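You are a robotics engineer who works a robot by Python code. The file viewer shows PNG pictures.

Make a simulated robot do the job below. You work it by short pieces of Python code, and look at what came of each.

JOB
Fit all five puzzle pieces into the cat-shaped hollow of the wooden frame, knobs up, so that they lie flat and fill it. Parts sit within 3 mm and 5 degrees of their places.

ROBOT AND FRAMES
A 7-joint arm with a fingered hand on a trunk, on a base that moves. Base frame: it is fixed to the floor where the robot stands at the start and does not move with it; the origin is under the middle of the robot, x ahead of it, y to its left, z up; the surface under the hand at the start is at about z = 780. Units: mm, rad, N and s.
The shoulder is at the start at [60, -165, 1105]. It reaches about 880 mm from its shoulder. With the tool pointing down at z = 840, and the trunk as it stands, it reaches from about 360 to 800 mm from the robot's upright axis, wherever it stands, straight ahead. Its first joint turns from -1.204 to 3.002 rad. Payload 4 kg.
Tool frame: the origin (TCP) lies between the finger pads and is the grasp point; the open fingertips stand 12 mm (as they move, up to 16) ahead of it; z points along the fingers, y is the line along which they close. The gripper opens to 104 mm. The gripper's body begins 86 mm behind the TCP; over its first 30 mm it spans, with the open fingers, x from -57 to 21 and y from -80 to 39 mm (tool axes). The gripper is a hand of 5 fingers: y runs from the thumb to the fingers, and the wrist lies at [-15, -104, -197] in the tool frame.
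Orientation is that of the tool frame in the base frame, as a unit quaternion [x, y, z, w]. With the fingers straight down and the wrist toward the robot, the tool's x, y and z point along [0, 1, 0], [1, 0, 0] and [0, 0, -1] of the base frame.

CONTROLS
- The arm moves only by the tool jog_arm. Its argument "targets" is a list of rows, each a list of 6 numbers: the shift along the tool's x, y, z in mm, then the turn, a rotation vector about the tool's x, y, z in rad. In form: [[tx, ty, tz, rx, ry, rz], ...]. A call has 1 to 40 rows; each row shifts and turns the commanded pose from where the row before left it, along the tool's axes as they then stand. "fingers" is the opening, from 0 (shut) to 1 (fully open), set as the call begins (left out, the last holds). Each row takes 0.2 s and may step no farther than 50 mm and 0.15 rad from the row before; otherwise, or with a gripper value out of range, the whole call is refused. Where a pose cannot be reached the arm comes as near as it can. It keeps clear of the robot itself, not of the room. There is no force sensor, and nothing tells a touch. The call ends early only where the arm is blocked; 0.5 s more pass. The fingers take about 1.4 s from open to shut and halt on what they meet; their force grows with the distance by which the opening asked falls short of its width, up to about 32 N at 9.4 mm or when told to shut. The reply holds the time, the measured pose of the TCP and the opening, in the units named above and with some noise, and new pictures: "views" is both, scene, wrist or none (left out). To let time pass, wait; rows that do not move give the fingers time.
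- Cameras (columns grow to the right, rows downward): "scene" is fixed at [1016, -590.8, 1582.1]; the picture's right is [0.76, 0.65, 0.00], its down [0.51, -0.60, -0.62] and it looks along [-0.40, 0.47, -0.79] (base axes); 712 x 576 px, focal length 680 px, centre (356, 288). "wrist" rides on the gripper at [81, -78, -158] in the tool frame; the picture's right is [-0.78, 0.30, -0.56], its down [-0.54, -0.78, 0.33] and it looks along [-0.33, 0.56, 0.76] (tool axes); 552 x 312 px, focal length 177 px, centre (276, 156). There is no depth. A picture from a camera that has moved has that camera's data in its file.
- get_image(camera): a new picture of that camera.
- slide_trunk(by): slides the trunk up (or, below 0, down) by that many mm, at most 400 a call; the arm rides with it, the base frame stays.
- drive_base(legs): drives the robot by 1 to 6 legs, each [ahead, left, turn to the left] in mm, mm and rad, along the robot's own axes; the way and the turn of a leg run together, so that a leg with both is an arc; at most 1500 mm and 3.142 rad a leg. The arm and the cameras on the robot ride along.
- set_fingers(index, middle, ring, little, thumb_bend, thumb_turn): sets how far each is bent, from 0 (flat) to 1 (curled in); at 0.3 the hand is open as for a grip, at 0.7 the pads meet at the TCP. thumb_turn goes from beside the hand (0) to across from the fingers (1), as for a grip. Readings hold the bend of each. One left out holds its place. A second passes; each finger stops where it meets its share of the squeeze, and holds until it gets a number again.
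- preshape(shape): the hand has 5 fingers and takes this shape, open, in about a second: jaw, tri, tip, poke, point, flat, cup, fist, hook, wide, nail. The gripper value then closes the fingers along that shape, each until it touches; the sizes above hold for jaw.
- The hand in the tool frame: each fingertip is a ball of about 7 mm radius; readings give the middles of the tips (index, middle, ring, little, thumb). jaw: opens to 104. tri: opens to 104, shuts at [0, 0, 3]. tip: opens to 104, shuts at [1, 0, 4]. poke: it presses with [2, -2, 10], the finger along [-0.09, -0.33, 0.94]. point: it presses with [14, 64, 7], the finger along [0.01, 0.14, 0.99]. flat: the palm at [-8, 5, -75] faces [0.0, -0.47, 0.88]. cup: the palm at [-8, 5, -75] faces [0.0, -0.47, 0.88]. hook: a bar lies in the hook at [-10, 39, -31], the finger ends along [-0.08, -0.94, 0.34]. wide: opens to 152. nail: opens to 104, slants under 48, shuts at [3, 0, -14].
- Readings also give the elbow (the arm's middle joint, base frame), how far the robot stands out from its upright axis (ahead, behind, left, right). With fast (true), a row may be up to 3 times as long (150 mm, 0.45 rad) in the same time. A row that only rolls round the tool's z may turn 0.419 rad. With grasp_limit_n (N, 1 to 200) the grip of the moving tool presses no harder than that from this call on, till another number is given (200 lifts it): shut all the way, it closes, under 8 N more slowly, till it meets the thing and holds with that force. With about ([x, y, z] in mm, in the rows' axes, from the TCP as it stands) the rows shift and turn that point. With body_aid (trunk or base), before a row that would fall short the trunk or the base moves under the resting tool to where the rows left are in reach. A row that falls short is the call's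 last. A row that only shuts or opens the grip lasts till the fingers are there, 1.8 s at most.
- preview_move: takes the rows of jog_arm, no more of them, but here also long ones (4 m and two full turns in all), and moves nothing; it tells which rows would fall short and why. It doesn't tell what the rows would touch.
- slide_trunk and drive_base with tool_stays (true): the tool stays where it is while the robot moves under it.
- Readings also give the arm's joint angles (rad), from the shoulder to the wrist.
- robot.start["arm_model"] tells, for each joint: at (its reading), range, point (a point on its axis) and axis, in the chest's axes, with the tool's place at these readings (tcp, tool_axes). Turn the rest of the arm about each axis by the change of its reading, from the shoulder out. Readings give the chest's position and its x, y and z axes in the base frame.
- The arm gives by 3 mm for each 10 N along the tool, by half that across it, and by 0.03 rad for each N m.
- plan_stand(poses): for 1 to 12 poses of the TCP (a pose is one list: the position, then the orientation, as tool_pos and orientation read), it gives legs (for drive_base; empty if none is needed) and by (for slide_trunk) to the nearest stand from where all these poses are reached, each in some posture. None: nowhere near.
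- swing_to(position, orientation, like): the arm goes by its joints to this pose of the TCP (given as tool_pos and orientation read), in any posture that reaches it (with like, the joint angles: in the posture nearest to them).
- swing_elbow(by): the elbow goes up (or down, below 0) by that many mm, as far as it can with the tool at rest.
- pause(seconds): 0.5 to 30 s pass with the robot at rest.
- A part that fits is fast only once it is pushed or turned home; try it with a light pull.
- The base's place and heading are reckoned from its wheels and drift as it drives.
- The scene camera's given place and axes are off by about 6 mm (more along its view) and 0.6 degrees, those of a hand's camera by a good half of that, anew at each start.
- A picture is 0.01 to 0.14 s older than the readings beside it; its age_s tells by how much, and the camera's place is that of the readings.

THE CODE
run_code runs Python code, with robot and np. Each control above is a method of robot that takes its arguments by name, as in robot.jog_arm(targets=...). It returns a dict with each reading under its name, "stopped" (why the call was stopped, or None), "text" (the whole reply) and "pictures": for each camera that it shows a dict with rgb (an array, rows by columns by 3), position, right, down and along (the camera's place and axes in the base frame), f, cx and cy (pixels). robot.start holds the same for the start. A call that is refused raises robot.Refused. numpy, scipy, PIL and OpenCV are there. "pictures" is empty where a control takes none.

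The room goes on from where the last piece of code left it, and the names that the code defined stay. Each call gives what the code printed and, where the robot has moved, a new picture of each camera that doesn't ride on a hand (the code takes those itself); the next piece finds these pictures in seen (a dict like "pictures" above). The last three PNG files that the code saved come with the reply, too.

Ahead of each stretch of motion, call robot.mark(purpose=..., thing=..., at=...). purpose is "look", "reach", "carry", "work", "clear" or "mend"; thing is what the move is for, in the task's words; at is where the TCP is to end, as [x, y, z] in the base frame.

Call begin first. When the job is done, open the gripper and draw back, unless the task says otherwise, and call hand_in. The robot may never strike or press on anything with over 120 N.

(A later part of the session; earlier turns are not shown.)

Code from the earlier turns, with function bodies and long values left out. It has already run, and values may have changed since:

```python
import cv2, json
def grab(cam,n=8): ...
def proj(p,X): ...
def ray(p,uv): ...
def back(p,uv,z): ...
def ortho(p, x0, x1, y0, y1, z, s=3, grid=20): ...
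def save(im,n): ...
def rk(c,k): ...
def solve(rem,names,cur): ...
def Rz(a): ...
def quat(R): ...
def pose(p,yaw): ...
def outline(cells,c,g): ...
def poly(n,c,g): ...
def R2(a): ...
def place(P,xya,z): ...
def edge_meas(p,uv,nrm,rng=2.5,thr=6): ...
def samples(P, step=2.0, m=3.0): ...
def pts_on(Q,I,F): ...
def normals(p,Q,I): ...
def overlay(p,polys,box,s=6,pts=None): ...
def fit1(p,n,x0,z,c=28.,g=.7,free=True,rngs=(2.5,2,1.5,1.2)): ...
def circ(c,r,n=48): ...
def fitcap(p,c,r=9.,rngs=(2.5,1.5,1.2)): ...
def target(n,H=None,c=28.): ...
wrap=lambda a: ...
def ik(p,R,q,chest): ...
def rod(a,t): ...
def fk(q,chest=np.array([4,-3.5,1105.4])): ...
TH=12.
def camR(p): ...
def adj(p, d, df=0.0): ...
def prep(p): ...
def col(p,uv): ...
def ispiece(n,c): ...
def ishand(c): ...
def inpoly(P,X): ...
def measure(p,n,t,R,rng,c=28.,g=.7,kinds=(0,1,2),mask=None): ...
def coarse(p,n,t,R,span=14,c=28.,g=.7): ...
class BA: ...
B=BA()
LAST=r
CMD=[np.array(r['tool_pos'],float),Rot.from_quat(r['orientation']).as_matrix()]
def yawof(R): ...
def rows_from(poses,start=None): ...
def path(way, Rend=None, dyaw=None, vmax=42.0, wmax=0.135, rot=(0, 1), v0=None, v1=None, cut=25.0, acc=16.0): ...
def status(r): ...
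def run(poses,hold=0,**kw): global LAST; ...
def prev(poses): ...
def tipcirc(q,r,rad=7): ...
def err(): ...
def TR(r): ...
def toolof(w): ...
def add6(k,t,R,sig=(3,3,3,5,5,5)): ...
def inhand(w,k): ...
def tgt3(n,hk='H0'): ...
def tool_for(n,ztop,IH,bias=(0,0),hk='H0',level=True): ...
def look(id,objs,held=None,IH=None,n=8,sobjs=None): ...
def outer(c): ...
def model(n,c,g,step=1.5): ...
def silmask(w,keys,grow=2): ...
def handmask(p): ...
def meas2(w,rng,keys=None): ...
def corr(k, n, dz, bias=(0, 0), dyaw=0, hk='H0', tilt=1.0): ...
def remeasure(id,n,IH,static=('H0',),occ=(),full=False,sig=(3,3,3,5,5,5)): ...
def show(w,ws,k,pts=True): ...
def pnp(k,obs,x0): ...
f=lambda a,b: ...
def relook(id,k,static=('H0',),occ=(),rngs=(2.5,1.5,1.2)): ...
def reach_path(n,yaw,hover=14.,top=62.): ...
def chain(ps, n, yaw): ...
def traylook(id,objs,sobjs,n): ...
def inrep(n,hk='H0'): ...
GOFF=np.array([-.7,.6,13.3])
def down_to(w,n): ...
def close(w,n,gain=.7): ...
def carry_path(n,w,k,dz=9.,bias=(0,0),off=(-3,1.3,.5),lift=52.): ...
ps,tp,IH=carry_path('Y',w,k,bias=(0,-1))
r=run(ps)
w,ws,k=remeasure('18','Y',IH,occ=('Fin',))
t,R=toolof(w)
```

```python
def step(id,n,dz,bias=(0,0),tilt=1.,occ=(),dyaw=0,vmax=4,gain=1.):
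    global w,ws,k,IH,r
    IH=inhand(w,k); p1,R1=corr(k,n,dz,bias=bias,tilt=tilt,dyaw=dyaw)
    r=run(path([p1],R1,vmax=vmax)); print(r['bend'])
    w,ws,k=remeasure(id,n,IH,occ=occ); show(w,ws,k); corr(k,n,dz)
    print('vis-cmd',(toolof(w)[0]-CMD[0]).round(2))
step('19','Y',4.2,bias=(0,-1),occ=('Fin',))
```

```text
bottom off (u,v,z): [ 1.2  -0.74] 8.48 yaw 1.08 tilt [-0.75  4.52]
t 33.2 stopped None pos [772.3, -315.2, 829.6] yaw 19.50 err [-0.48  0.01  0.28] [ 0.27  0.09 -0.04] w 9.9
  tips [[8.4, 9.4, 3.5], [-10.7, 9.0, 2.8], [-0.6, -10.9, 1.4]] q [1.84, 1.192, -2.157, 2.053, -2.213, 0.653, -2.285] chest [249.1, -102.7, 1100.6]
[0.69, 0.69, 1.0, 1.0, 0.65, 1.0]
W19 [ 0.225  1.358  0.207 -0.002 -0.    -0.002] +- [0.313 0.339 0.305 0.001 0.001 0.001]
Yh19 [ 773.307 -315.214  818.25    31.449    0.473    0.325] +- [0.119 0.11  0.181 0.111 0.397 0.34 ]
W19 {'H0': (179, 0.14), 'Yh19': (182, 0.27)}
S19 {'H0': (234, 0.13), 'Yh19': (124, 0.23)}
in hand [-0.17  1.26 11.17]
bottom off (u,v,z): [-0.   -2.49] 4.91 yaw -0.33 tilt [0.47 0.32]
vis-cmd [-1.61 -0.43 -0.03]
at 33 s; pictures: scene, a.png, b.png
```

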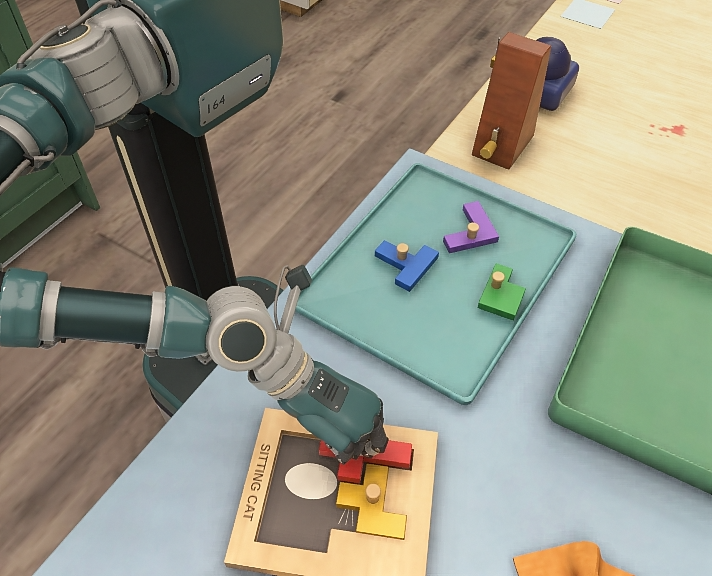

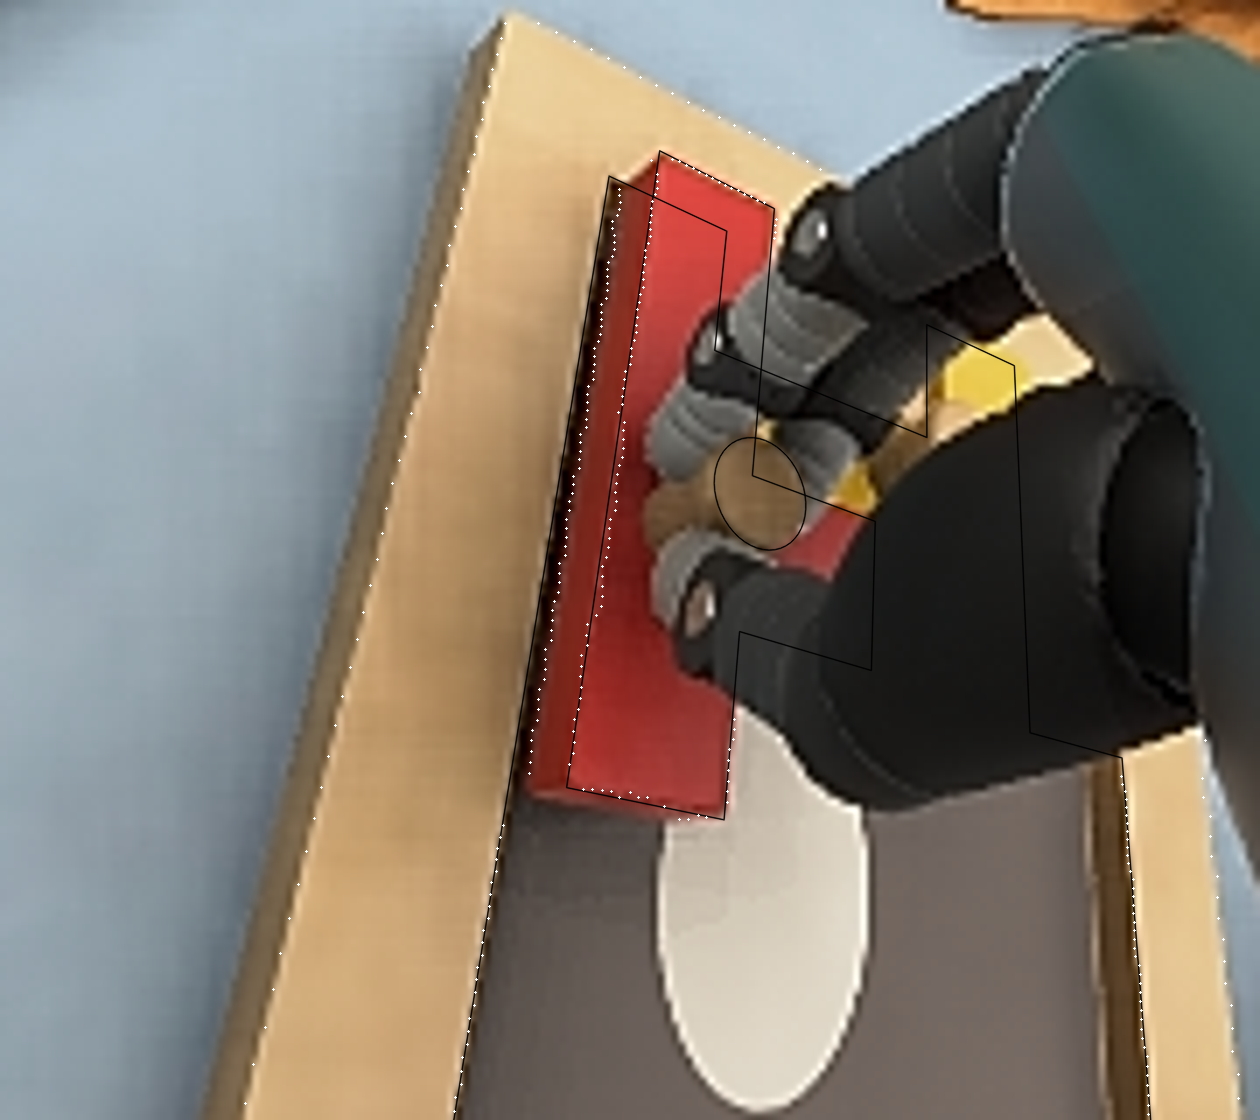

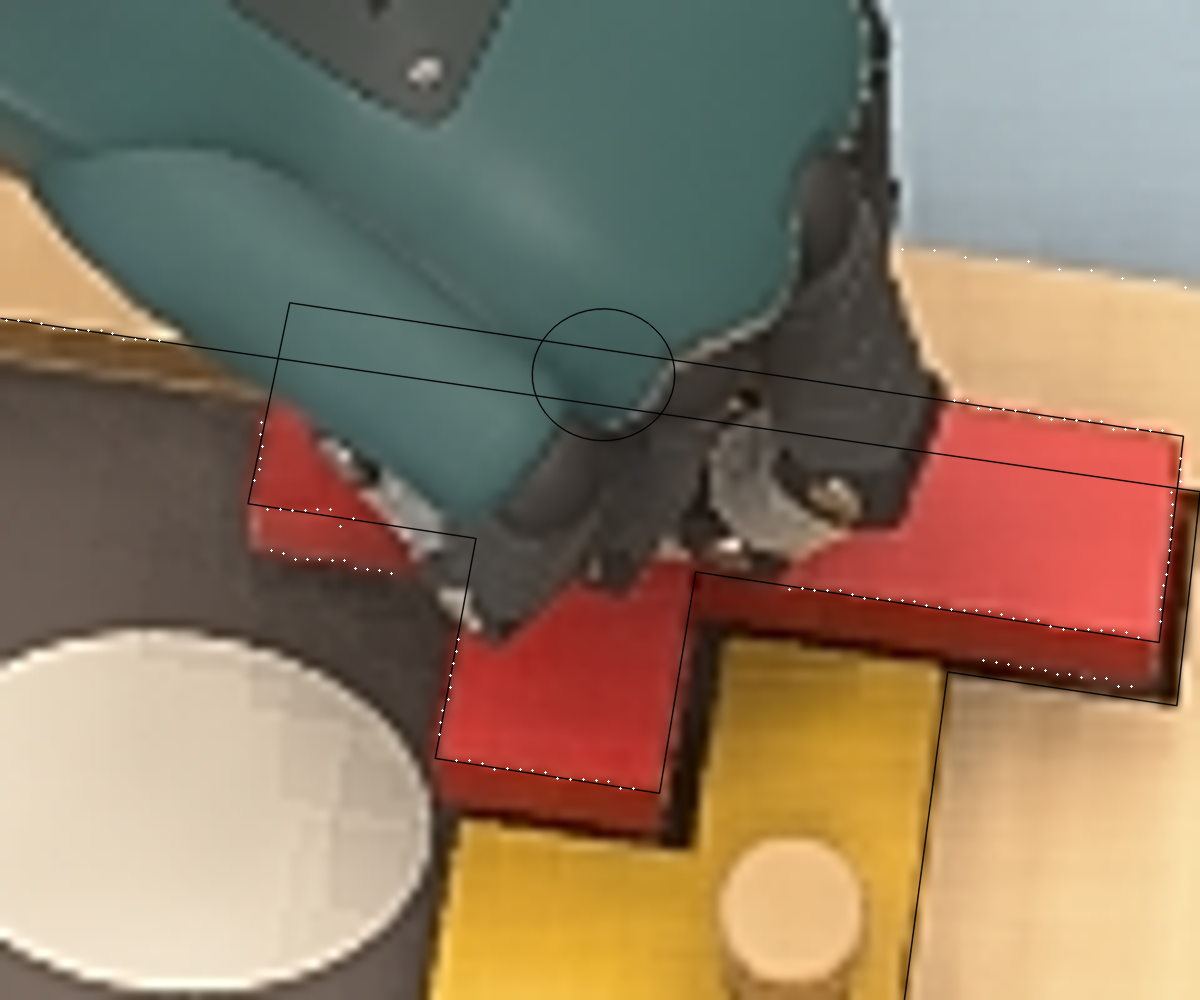

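```python
step('20','Y',-3.5,bias=(0,-1.8),occ=('Fin',),tilt=0,dyaw=-.05,vmax=3)
```

```text
bottom off (u,v,z): [-0.   -2.49] 4.91 yaw -0.33 tilt [0.47 0.32]
t 34.9 stopped None pos [771.6, -315.1, 820.8] yaw 19.50 err [-1.76 -0.25 -0.1 ] [ 0.2   0.   -0.32] w 9.1
  tips [[8.5, 7.9, 2.8], [-10.7, 9.0, 2.8], [-0.6, -11.1, 2.3]] q [1.815, 1.187, -2.155, 2.047, -2.246, 0.644, -2.262] chest [249.3, -102.9, 1100.6]
[0.7, 0.69, 1.0, 1.0, 0.66, 1.0]
W20 [ 0.543  1.159 -1.338 -0.002 -0.002  0.001] +- [0.278 0.338 0.188 0.001 0.001 0.001]
Yh20 [ 773.166 -315.25   810.189   32.178   -3.403   -2.943] +- [0.126 0.114 0.201 0.113 0.396 0.381]
W20 {'H0': (195, 0.14), 'Yh20': (159, 0.32)}
S20 {'H0': (230, 0.13), 'Yh20': (122, 0.22)}
in hand [-1.57  1.33 11.09]
bottom off (u,v,z): [ 1.01 -2.47] -3.11 yaw 0.4 tilt [-3.4  -2.94]
vis-cmd [-2.82  0.48  0.22]
at 35 s; pictures: scene, a.png, b.png
```

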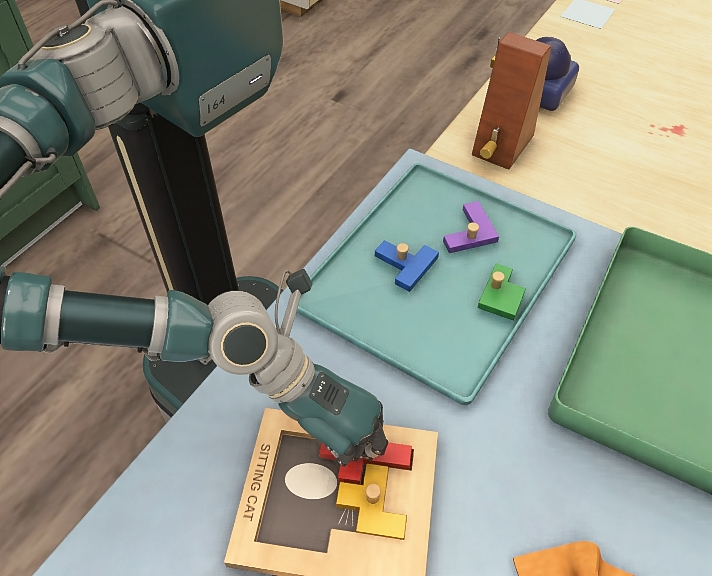

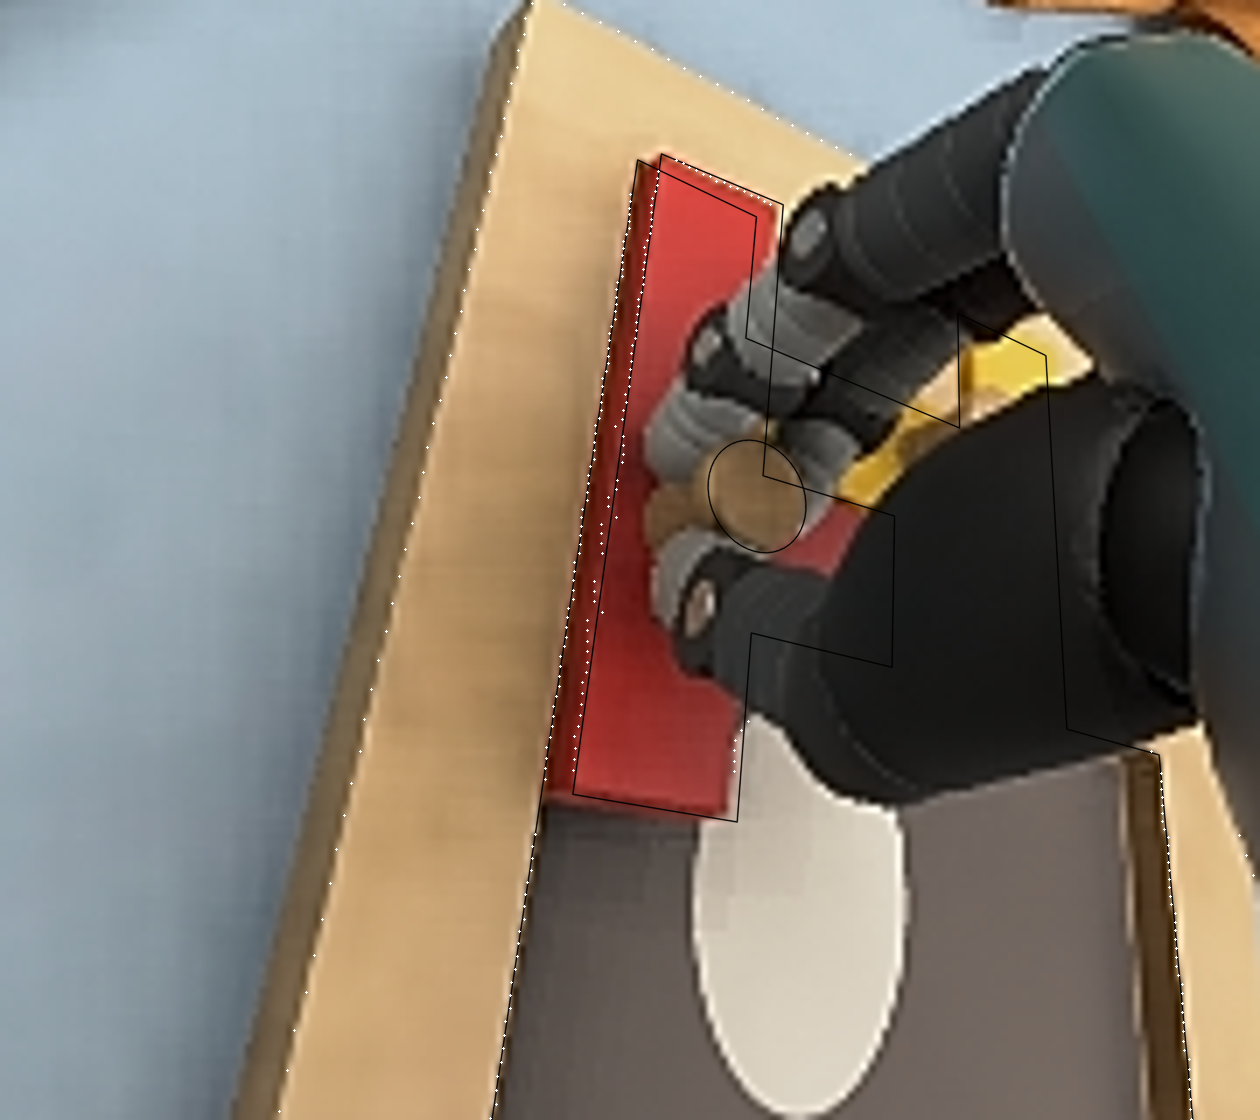

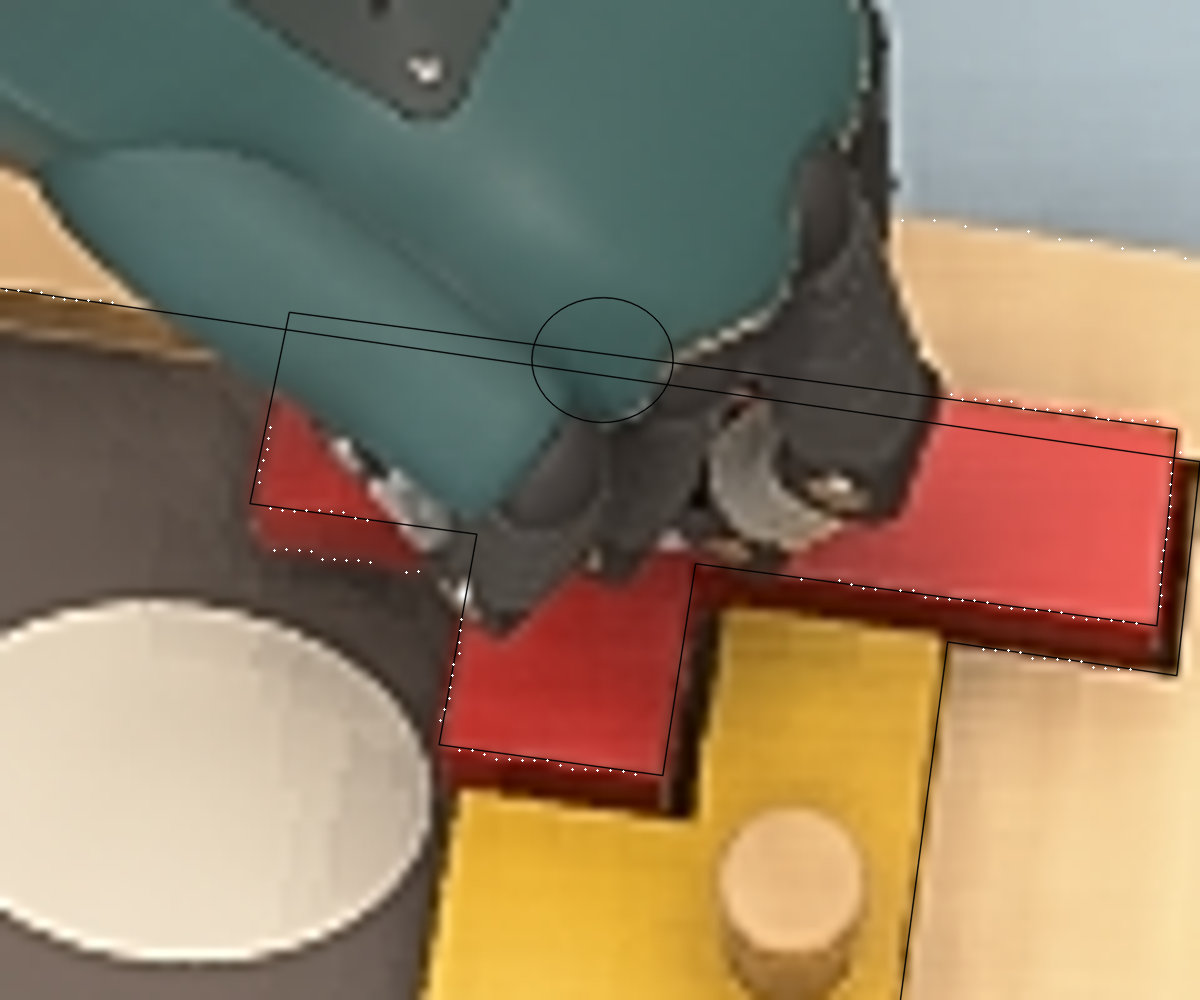

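```python
VW={w_['id']:w_ for w_ in B.views}
a=VW['W19']['p']['rgb'];b=VW['W20']['p']['rgb']
f=lambda im:cv2.resize(im[128:242,232:312].astype(np.float32),None,fx=7,fy=7,interpolation=cv2.INTER_CUBIC)
save(np.hstack([f(a)*1.4,f(b)*1.4]),'c.png')
_meas=BA.meas
def meas_(s,w,rng,span=0,keys=None):
    _meas(s,w,rng,span,keys)
    for k_ in (keys or w['objs']):
        if k_[0]=='H': continue
        t,R=s.obj(k_)
        if t[1]<-230 and t[2]-TH<s.v['zH'][0]+6:   # in or just over the hollow: bottom edges are not to be trusted
            i,m,nr=w['obs'][k_]; K=model(k_[0],28,.6)[3]; ok=K[i]!=1; w['obs'][k_]=(i[ok],m[ok],nr[ok])
BA.meas=meas_
t,R=toolof(w); add6(k,t+R@IH[0],R@IH[1])
for rng in (2,1.5,1.2):
    meas2(w,rng); meas2(ws,rng); B.solve([w['id'],k],[w,ws])
B.report([w['id'],k],[w,ws]); print(inhand(w,k)[0]); corr(k,'Y',0); show(w,ws,k)
```

```text
W20 [ 0.363  1.272 -1.225 -0.002 -0.001  0.   ] +- [0.279 0.338 0.188 0.001 0.001 0.001]
Yh20 [ 772.893 -314.736  809.597   31.936   -1.216   -1.6  ] +- [0.13  0.147 0.211 0.136 0.518 0.513]
W20 {'H0': (194, 0.14), 'Yh20': (94, 0.21)}
S20 {'H0': (230, 0.13), 'Yh20': (99, 0.16)}
[-0.90782812  1.21141047 11.53150987]
bottom off (u,v,z): [-0.11 -2.43] -3.73 yaw 0.16 tilt [-1.22 -1.6 ]
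at 35 s; pictures: c.png, a.png, b.png
```

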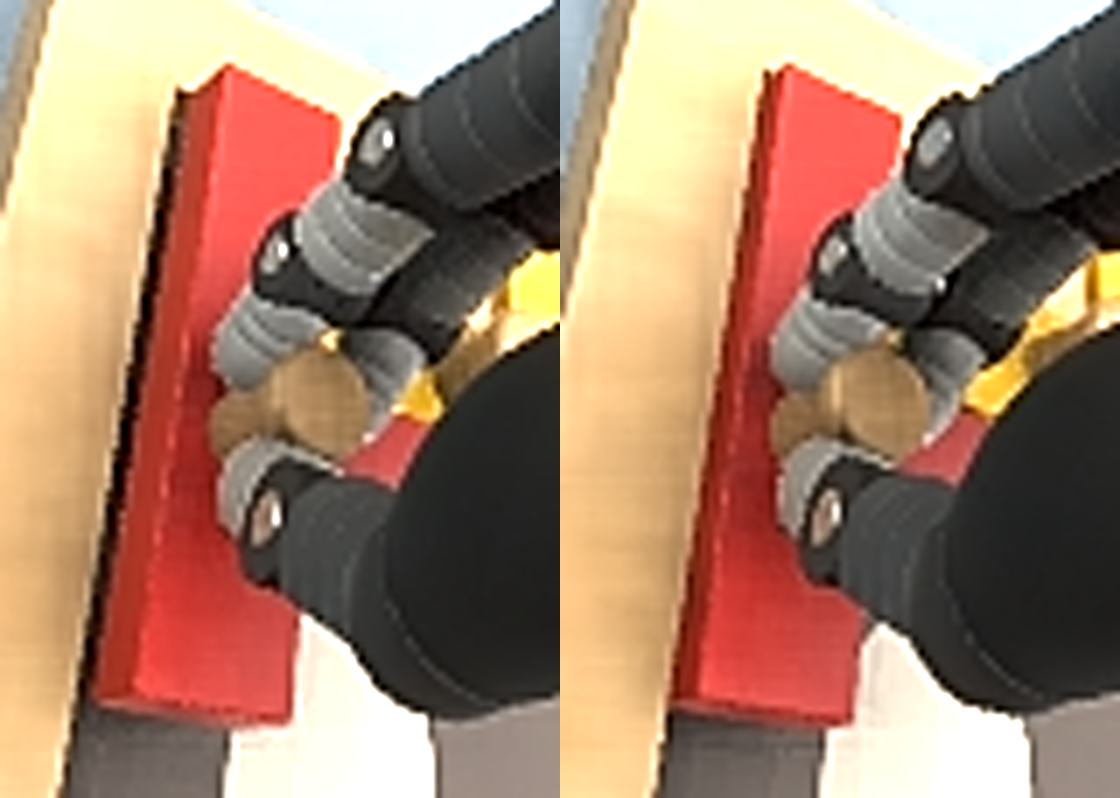

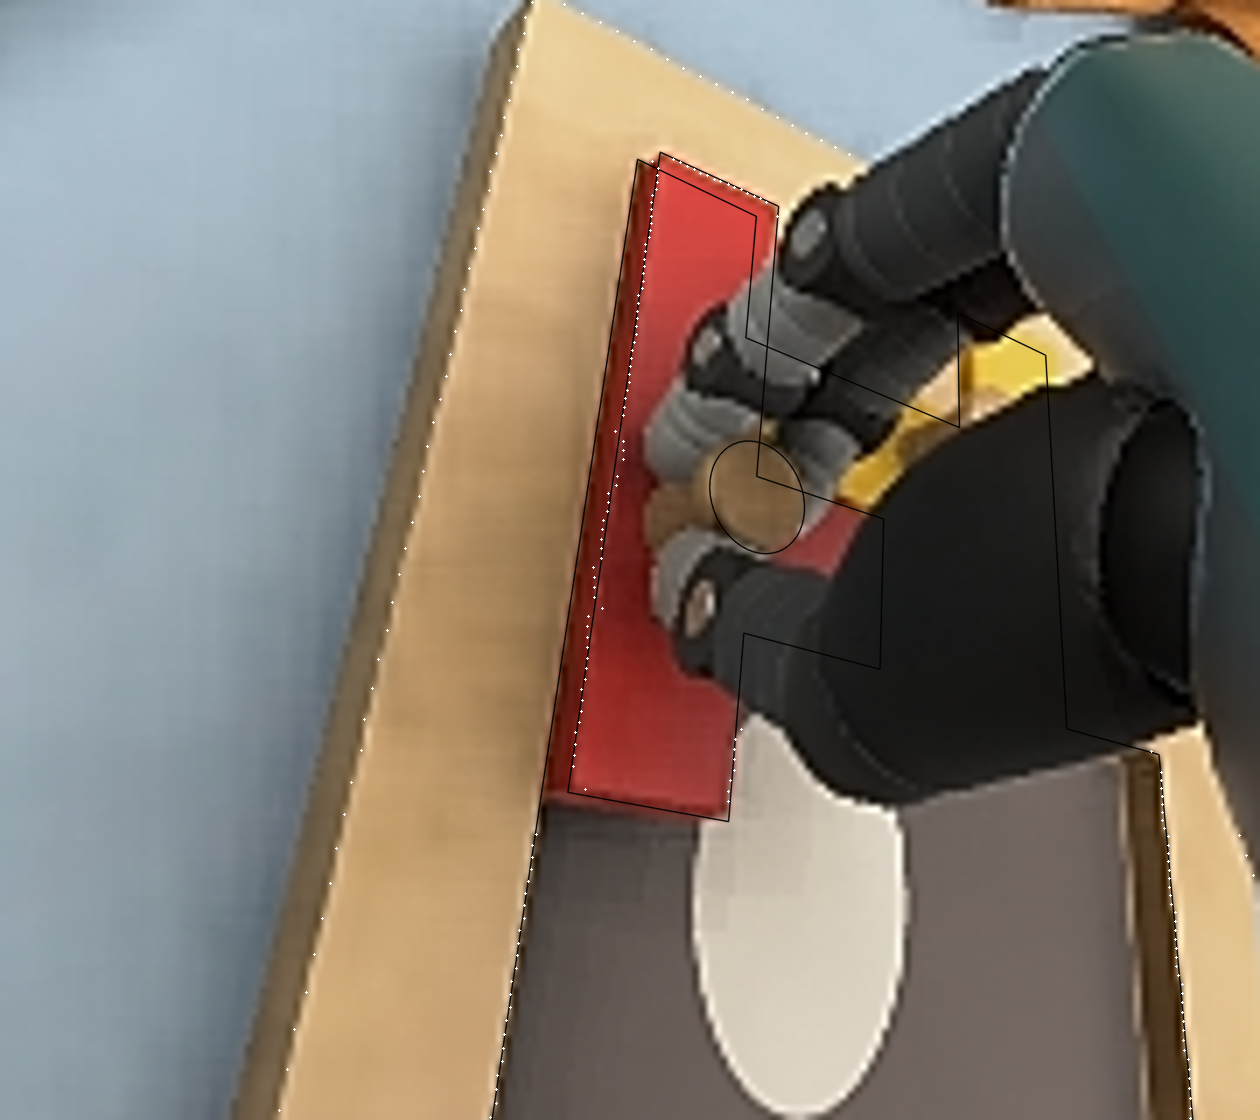

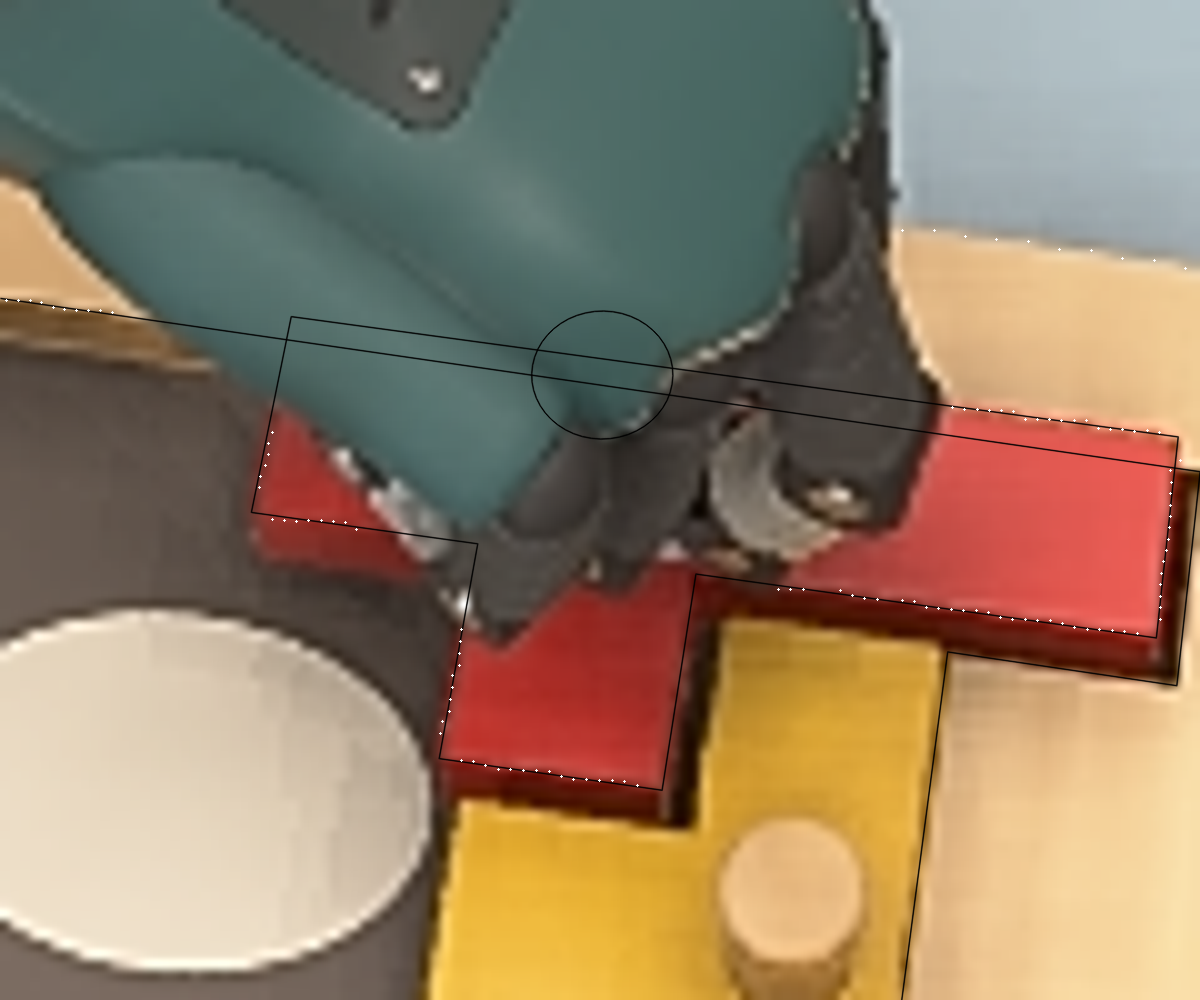

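```python
def seat(id,n,bias,occ,dz=-9.,tilt=0.,dyaw=None):
    global w,ws,k,IH,r
    IH=inhand(w,k); p1,R1=corr(k,n,dz,bias=bias,tilt=tilt,dyaw=0 if dyaw is None else dyaw)
    r=run(path([CMD[0]+(p1-CMD[0])*[1,1,.5],p1],R1,vmax=3,cut=2)); print(r['bend'])
    w,ws,k=remeasure(id,n,IH,occ=occ); show(w,ws,k); corr(k,n,dz)
    print('vis-cmd',(toolof(w)[0]-CMD[0]).round(2))
seat('21','Y',(.1,.4),('Fin',),tilt=.3)
```

```text
bottom off (u,v,z): [-0.11 -2.43] -3.73 yaw 0.16 tilt [-1.22 -1.6 ]
t 35.8 stopped None pos [773.4, -313.2, 816.9] yaw 19.48 err [-2.67  0.49  1.27] [ 0.35 -0.14 -0.14] w 9.0
  tips [[8.5, 7.9, 2.8], [-10.7, 9.0, 2.8], [-0.6, -11.1, 2.3]] q [1.805, 1.175, -2.154, 2.032, -2.239, 0.63, -2.262] chest [249.1, -103.0, 1100.6]
[0.7, 0.69, 1.0, 1.0, 0.66, 1.0]
W21 [ 0.462  0.802 -0.114 -0.002  0.001  0.001] +- [0.273 0.332 0.176 0.001 0.001 0.001]
Yh21 [ 775.341 -312.046  804.015   31.858   -2.414   -2.627] +- [0.143 0.158 0.245 0.147 0.882 0.657]
W21 {'H0': (236, 0.15), 'Yh21': (93, 0.17)}
S21 {'H0': (230, 0.13), 'Yh21': (72, 0.24)}
in hand [ 0.53  1.62 13.37]
bottom off (u,v,z): [-0.78  1.12] -9.3 yaw 0.08 tilt [-2.41 -2.63]
vis-cmd [-3.08  0.34  1.58]
at 36 s; pictures: scene, a.png, b.png
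```

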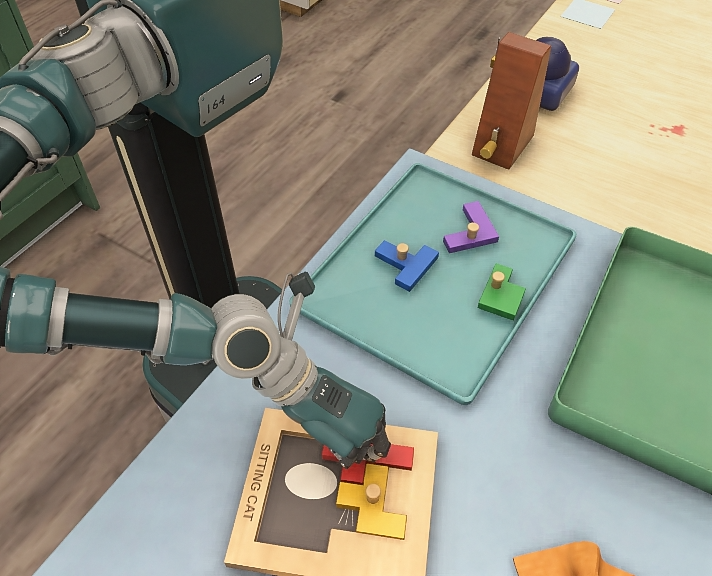

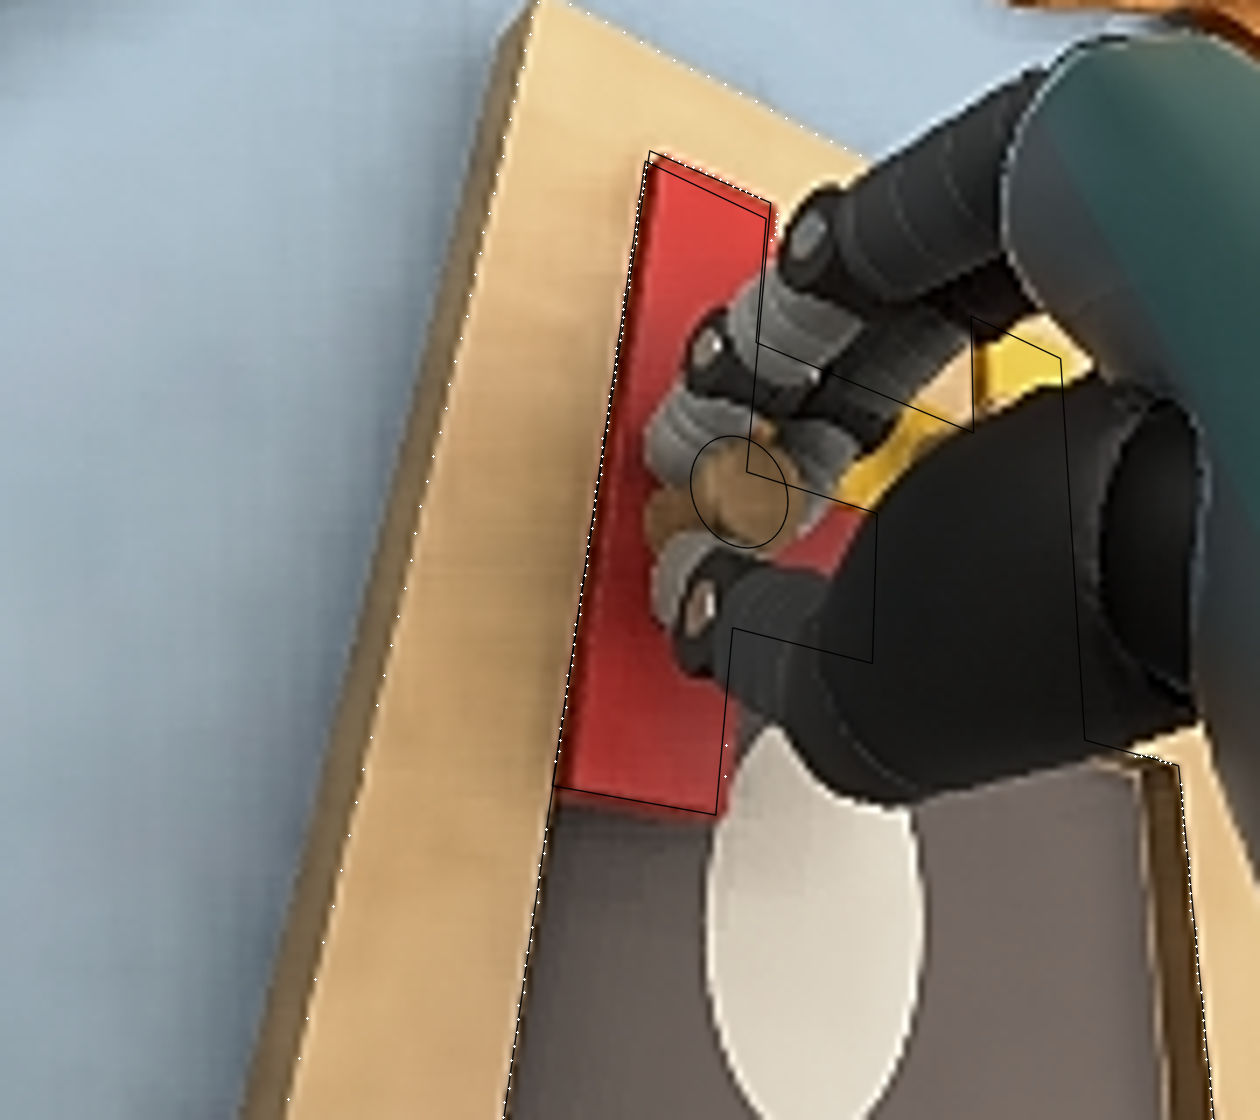

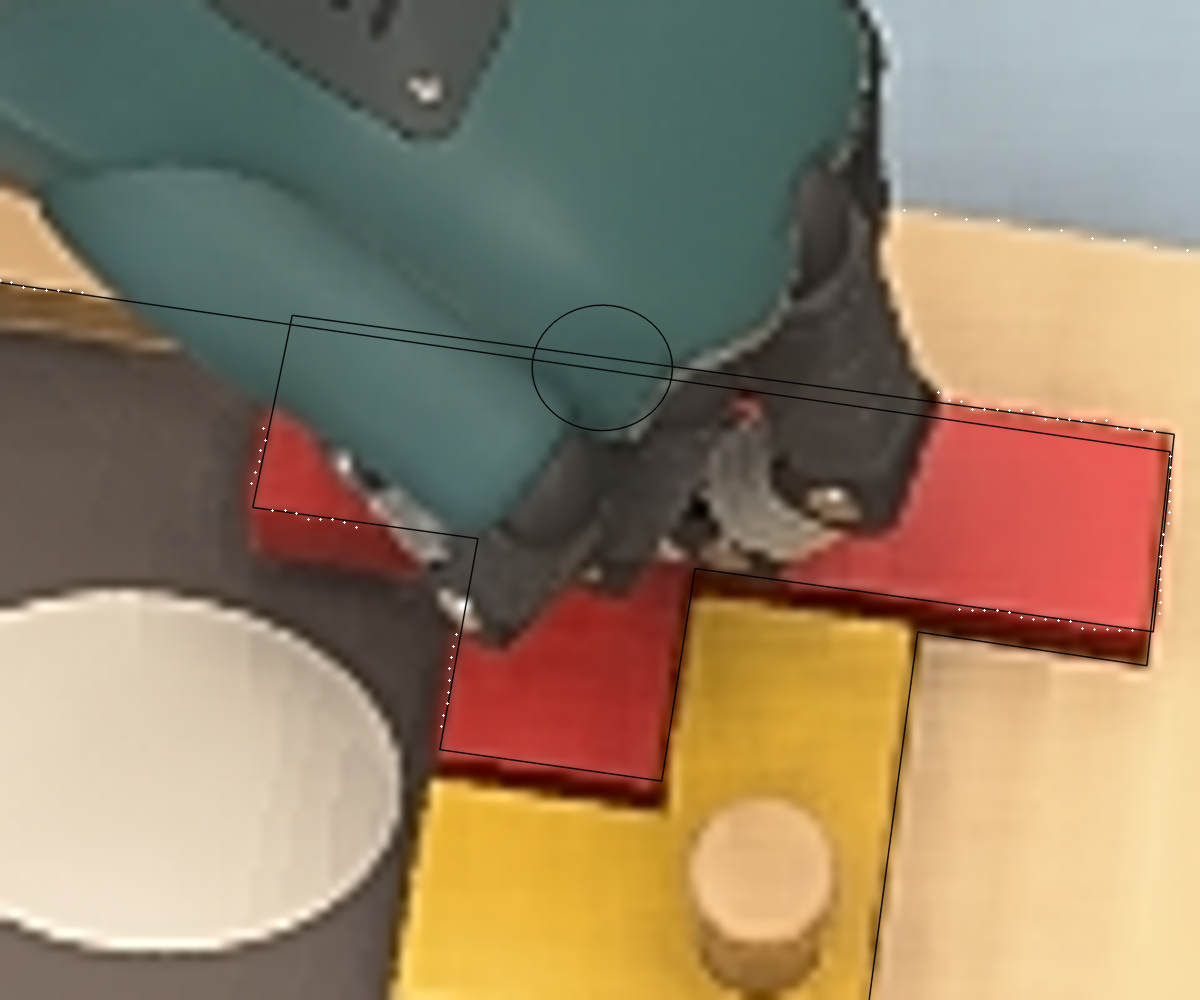

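```python
def meas_(s,w,rng,span=0,keys=None):
    _meas(s,w,rng,span,keys)
    for k_ in (keys or w['objs']):
        if k_[0]=='H': continue
        t,R=s.obj(k_)
        if t[1]<-230 and t[2]-TH<s.v['zH'][0]+6:
            i,m,nr=w['obs'][k_]; X,T,N,K=model(k_[0],28,.6); ok=K[i]!=1
            if t[2]-s.v['zH'][0]<8.5 and w['kind']=='wrist':
                V=(R.T@(w['p']['position']-t))-X[i]; ok&=~((K[i]==0)&((V*N[i]).sum(1)>0))
            w['obs'][k_]=(i[ok],m[ok],nr[ok])
BA.meas=meas_
robot.mark(purpose='clear',thing='red puzzle piece',at=[float(v) for v in LAST['tool_pos']])
r=run([],hold=1,fingers=.33)
B.add('Yin',tgt3('Y'),[3,3,5])
w,ws=look('22',['H0'],sobjs=['H0','Yin']); w['occ']=['Yin','Fin']
for rng in (2,1.2): meas2(ws,rng); B.solve(['Yin'],[ws])
inrep('Y'); show(w,ws,'Yin')
OFF=np.array([-1.2,1.,.5])
for yaw in (55,):
    ps,des=reach_path('P',yaw); print(len(ps)); chain(ps,'P',yaw)
```

```text
t 37.5 stopped None pos [774.5, -312.5, 816.5] yaw 19.48 err [-1.57  1.19  0.87] [ 0.35 -0.14 -0.14] w 33.9
  tips [[8.6, 23.8, 2.2], [-8.2, 25.4, 3.6], [0.2, -25.6, 2.8]] q [1.803, 1.175, -2.154, 2.03, -2.239, 0.628, -2.264] chest [249.2, -102.5, 1100.6]
Y off (u,v) [1.04 1.  ] yaw -1.02
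12
place yaw -109.17392189547229
21 every row is in reach
fingertips at the last pose, as now bent (base frame): [[741.0, -391.0, 813.0], [724.0, -386.0, 812.0], [719.0, -351.0, 873.0], [708.0, -346.0, 878.0], [749.0, -342.0, 813.0]]
at 37 s; pictures: scene, a.png, b.png
```

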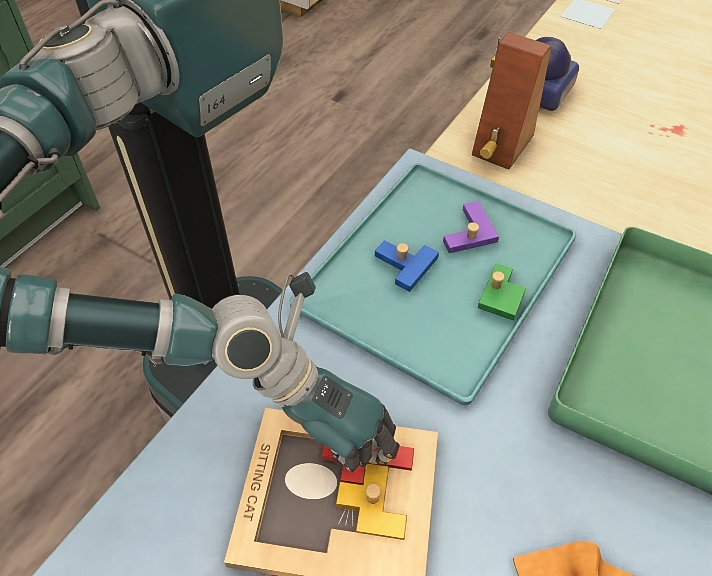

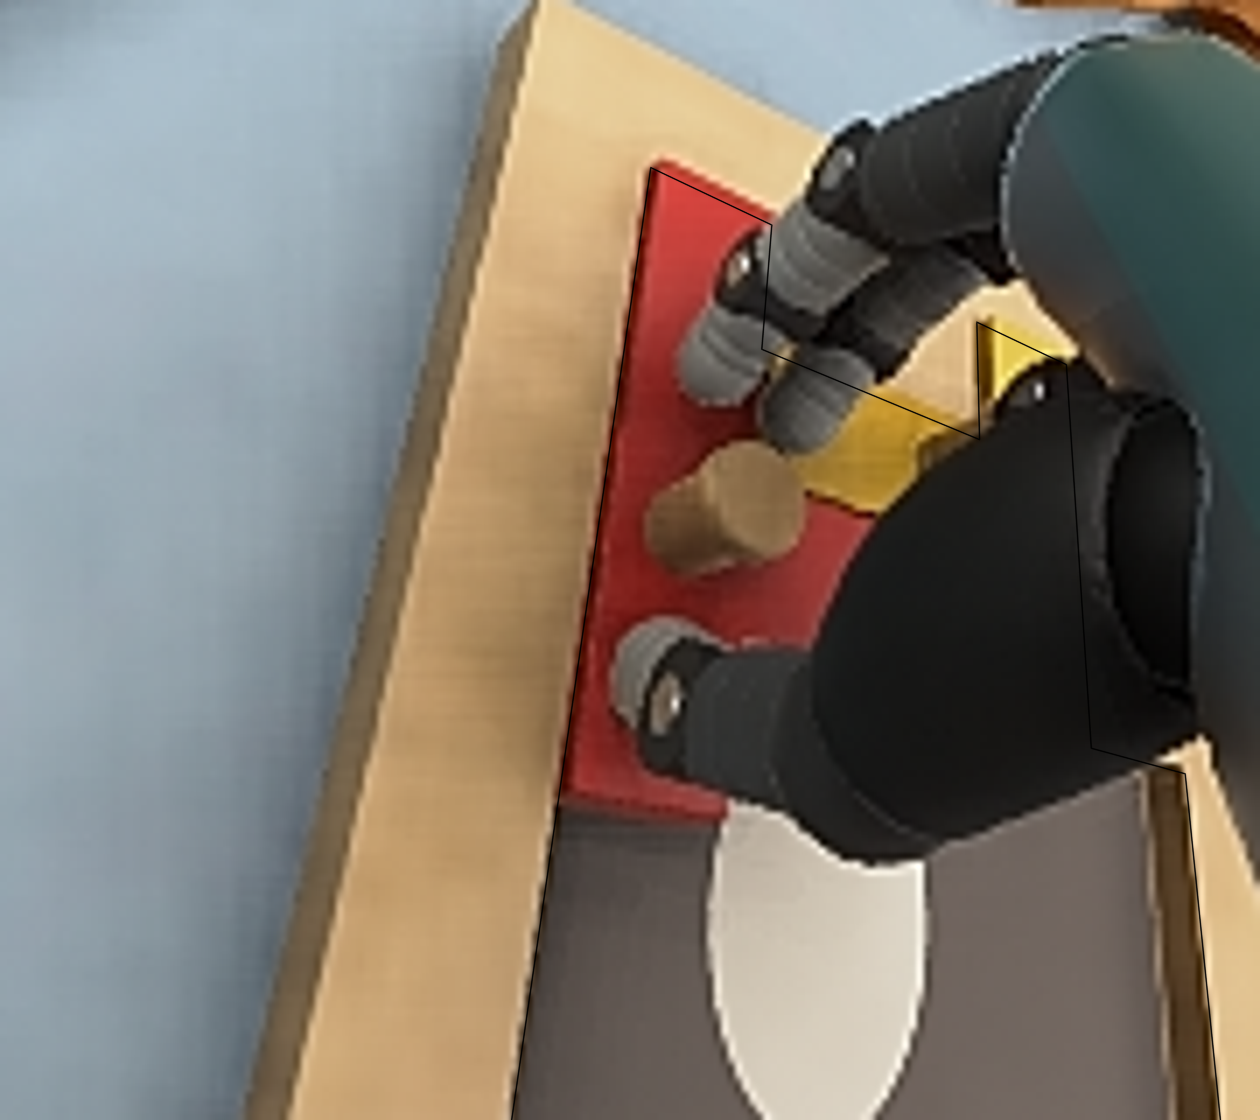

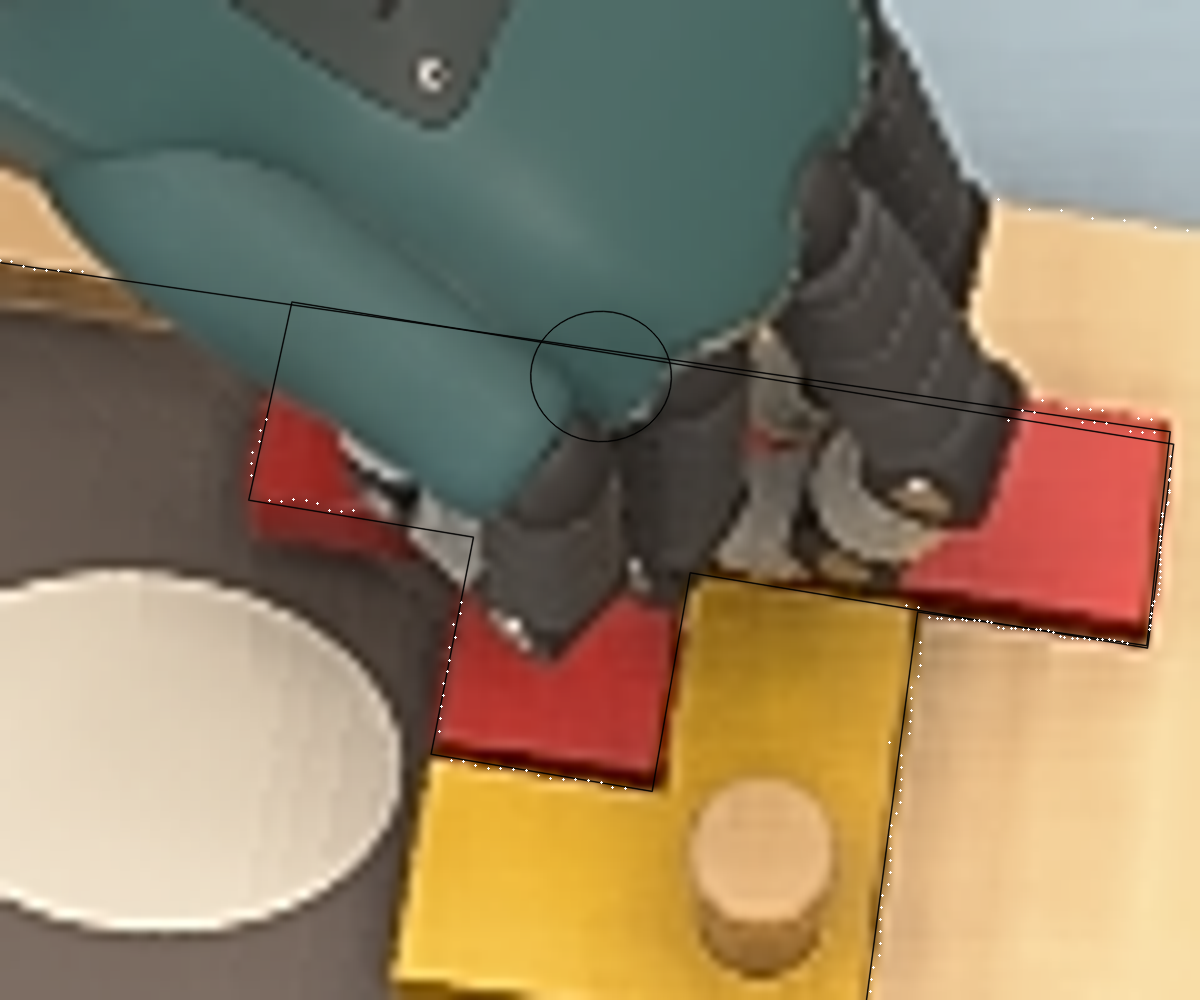

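```python
robot.mark(purpose='reach',thing='green puzzle piece',at=[float(v) for v in des+OFF-[0,0,14]])
r=run(ps)
_edge=edge_meas; CUR=[None,None]
def edge_meas(p,uv,nrm,rng=2.5,thr=6):
    n,K=CUR
    if n is None or n=='H' or len(K)!=len(uv): return _edge(p,uv,nrm,rng,thr)
    ts=np.arange(-rng-2,rng+2.01,.125); pr=col(p,uv[:,None,:]+ts[None,:,None]*nrm[:,None,:])
    g=np.linalg.norm(np.gradient(pr,.125,axis=1),axis=-1)
    ref=col(p,uv-(rng+1.5)*nrm)[:,None,:]; inner=np.roll(pr,10,axis=1)
    wt=np.exp(-(np.linalg.norm(inner-ref,axis=-1)/45)**2); wt[K!=0]=1
    pk=(g>=np.roll(g,1,1))&(g>=np.roll(g,-1,1)); sc=(g*wt*pk)[:,16:-16]; kk=sc.argmax(1)+16; i=np.arange(len(uv))
    a,b,c=g[i,kk-1],g[i,kk],g[i,kk+1]; ok=(sc.max(1)>thr*.7)
    t=ts[kk]+.125*np.clip(.5*(a-c)/(a-2*b+c-1e-9),-1,1); H,Wd=p['rgb'].shape[:2]
    ok&=(uv[:,0]>3)&(uv[:,0]<Wd-3)&(uv[:,1]>3)&(uv[:,1]<H-3)
    return uv+t[:,None]*nrm,ok
_measure=measure
def measure(p,n,*a,**kw):
    CUR[0],CUR[1]=n,model(n,28,.6)[3]
    try: return _measure(p,n,*a,**kw)
    finally: CUR[0]=None
w,ws=traylook('23',['P0','V0'],['H0'],'P')
def check_in(ws,ins):
    ws['objs']=['H0']+[n+'in' for n in ins]; ws['occ']=[n+'in' for n in ins]; meas2(ws,1.5,['H0'])
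    for n in ins: B.add(n+'in',tgt3(n),[3,3,5])
    for rng in (2,1.5,1.2):
        for n in ins: ws['mask']=ws['hm']; B.meas(ws,rng,keys=[n+'in'])
        B.solve([n+'in' for n in ins],[ws])
    B.report([],[ws])
    for n in ins: inrep(n)
    h=B.v['H0'].copy(); B.solve(['H0'],[ws]); print('frame moved',(B.v['H0']-h).round(2)); B.v['H0']=h
    save(B.draw(ws,(240,415,440,565),6),'b.png'); save(overlay(ws['p'],[],(240,415,440,565),6),'c.png')
check_in(ws,'FY')
save(B.draw(w,None,2),'a.png')
```

```text
t 40.3 stopped None pos [758.8, 17.2, 829.9] yaw 54.98 err [-2.88  0.89  0.08] [ 0.14  0.07 -0.02] w 34.1
  tips [[8.6, 23.8, 2.2], [-8.2, 25.4, 3.6], [0.2, -25.6, 2.8]] q [1.712, 0.349, -1.976, 1.761, -1.92, 0.635, -2.464] chest [250.9, -99.3, 1105.3]
W23 [ 0.115  2.362 -2.379 -0.002 -0.005 -0.   ] +- [0.308 0.305 0.227 0.001 0.001 0.001]
W23 {'P0': (152, 0.17), 'V0': (248, 0.39)}
knob in tool [-1.16  4.37 27.04] vis-cmd [-3.59 -1.8   0.26]
Fin [ 828.672 -346.547  -58.313] +- [0.081 0.078 0.143]
Yin [ 775.492 -312.694   31.768] +- [0.098 0.094 0.131]
S23 {'H0': (278, 0.13), 'Fin': (217, 0.19), 'Yin': (201, 0.16)}
F off (u,v) [0.16 0.21] yaw -0.09
Y off (u,v) [-0.87  0.7 ] yaw -0.01
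frame moved [0.   0.06 0.  ]
at 40 s; pictures: scene, b.png, c.png, a.png
```

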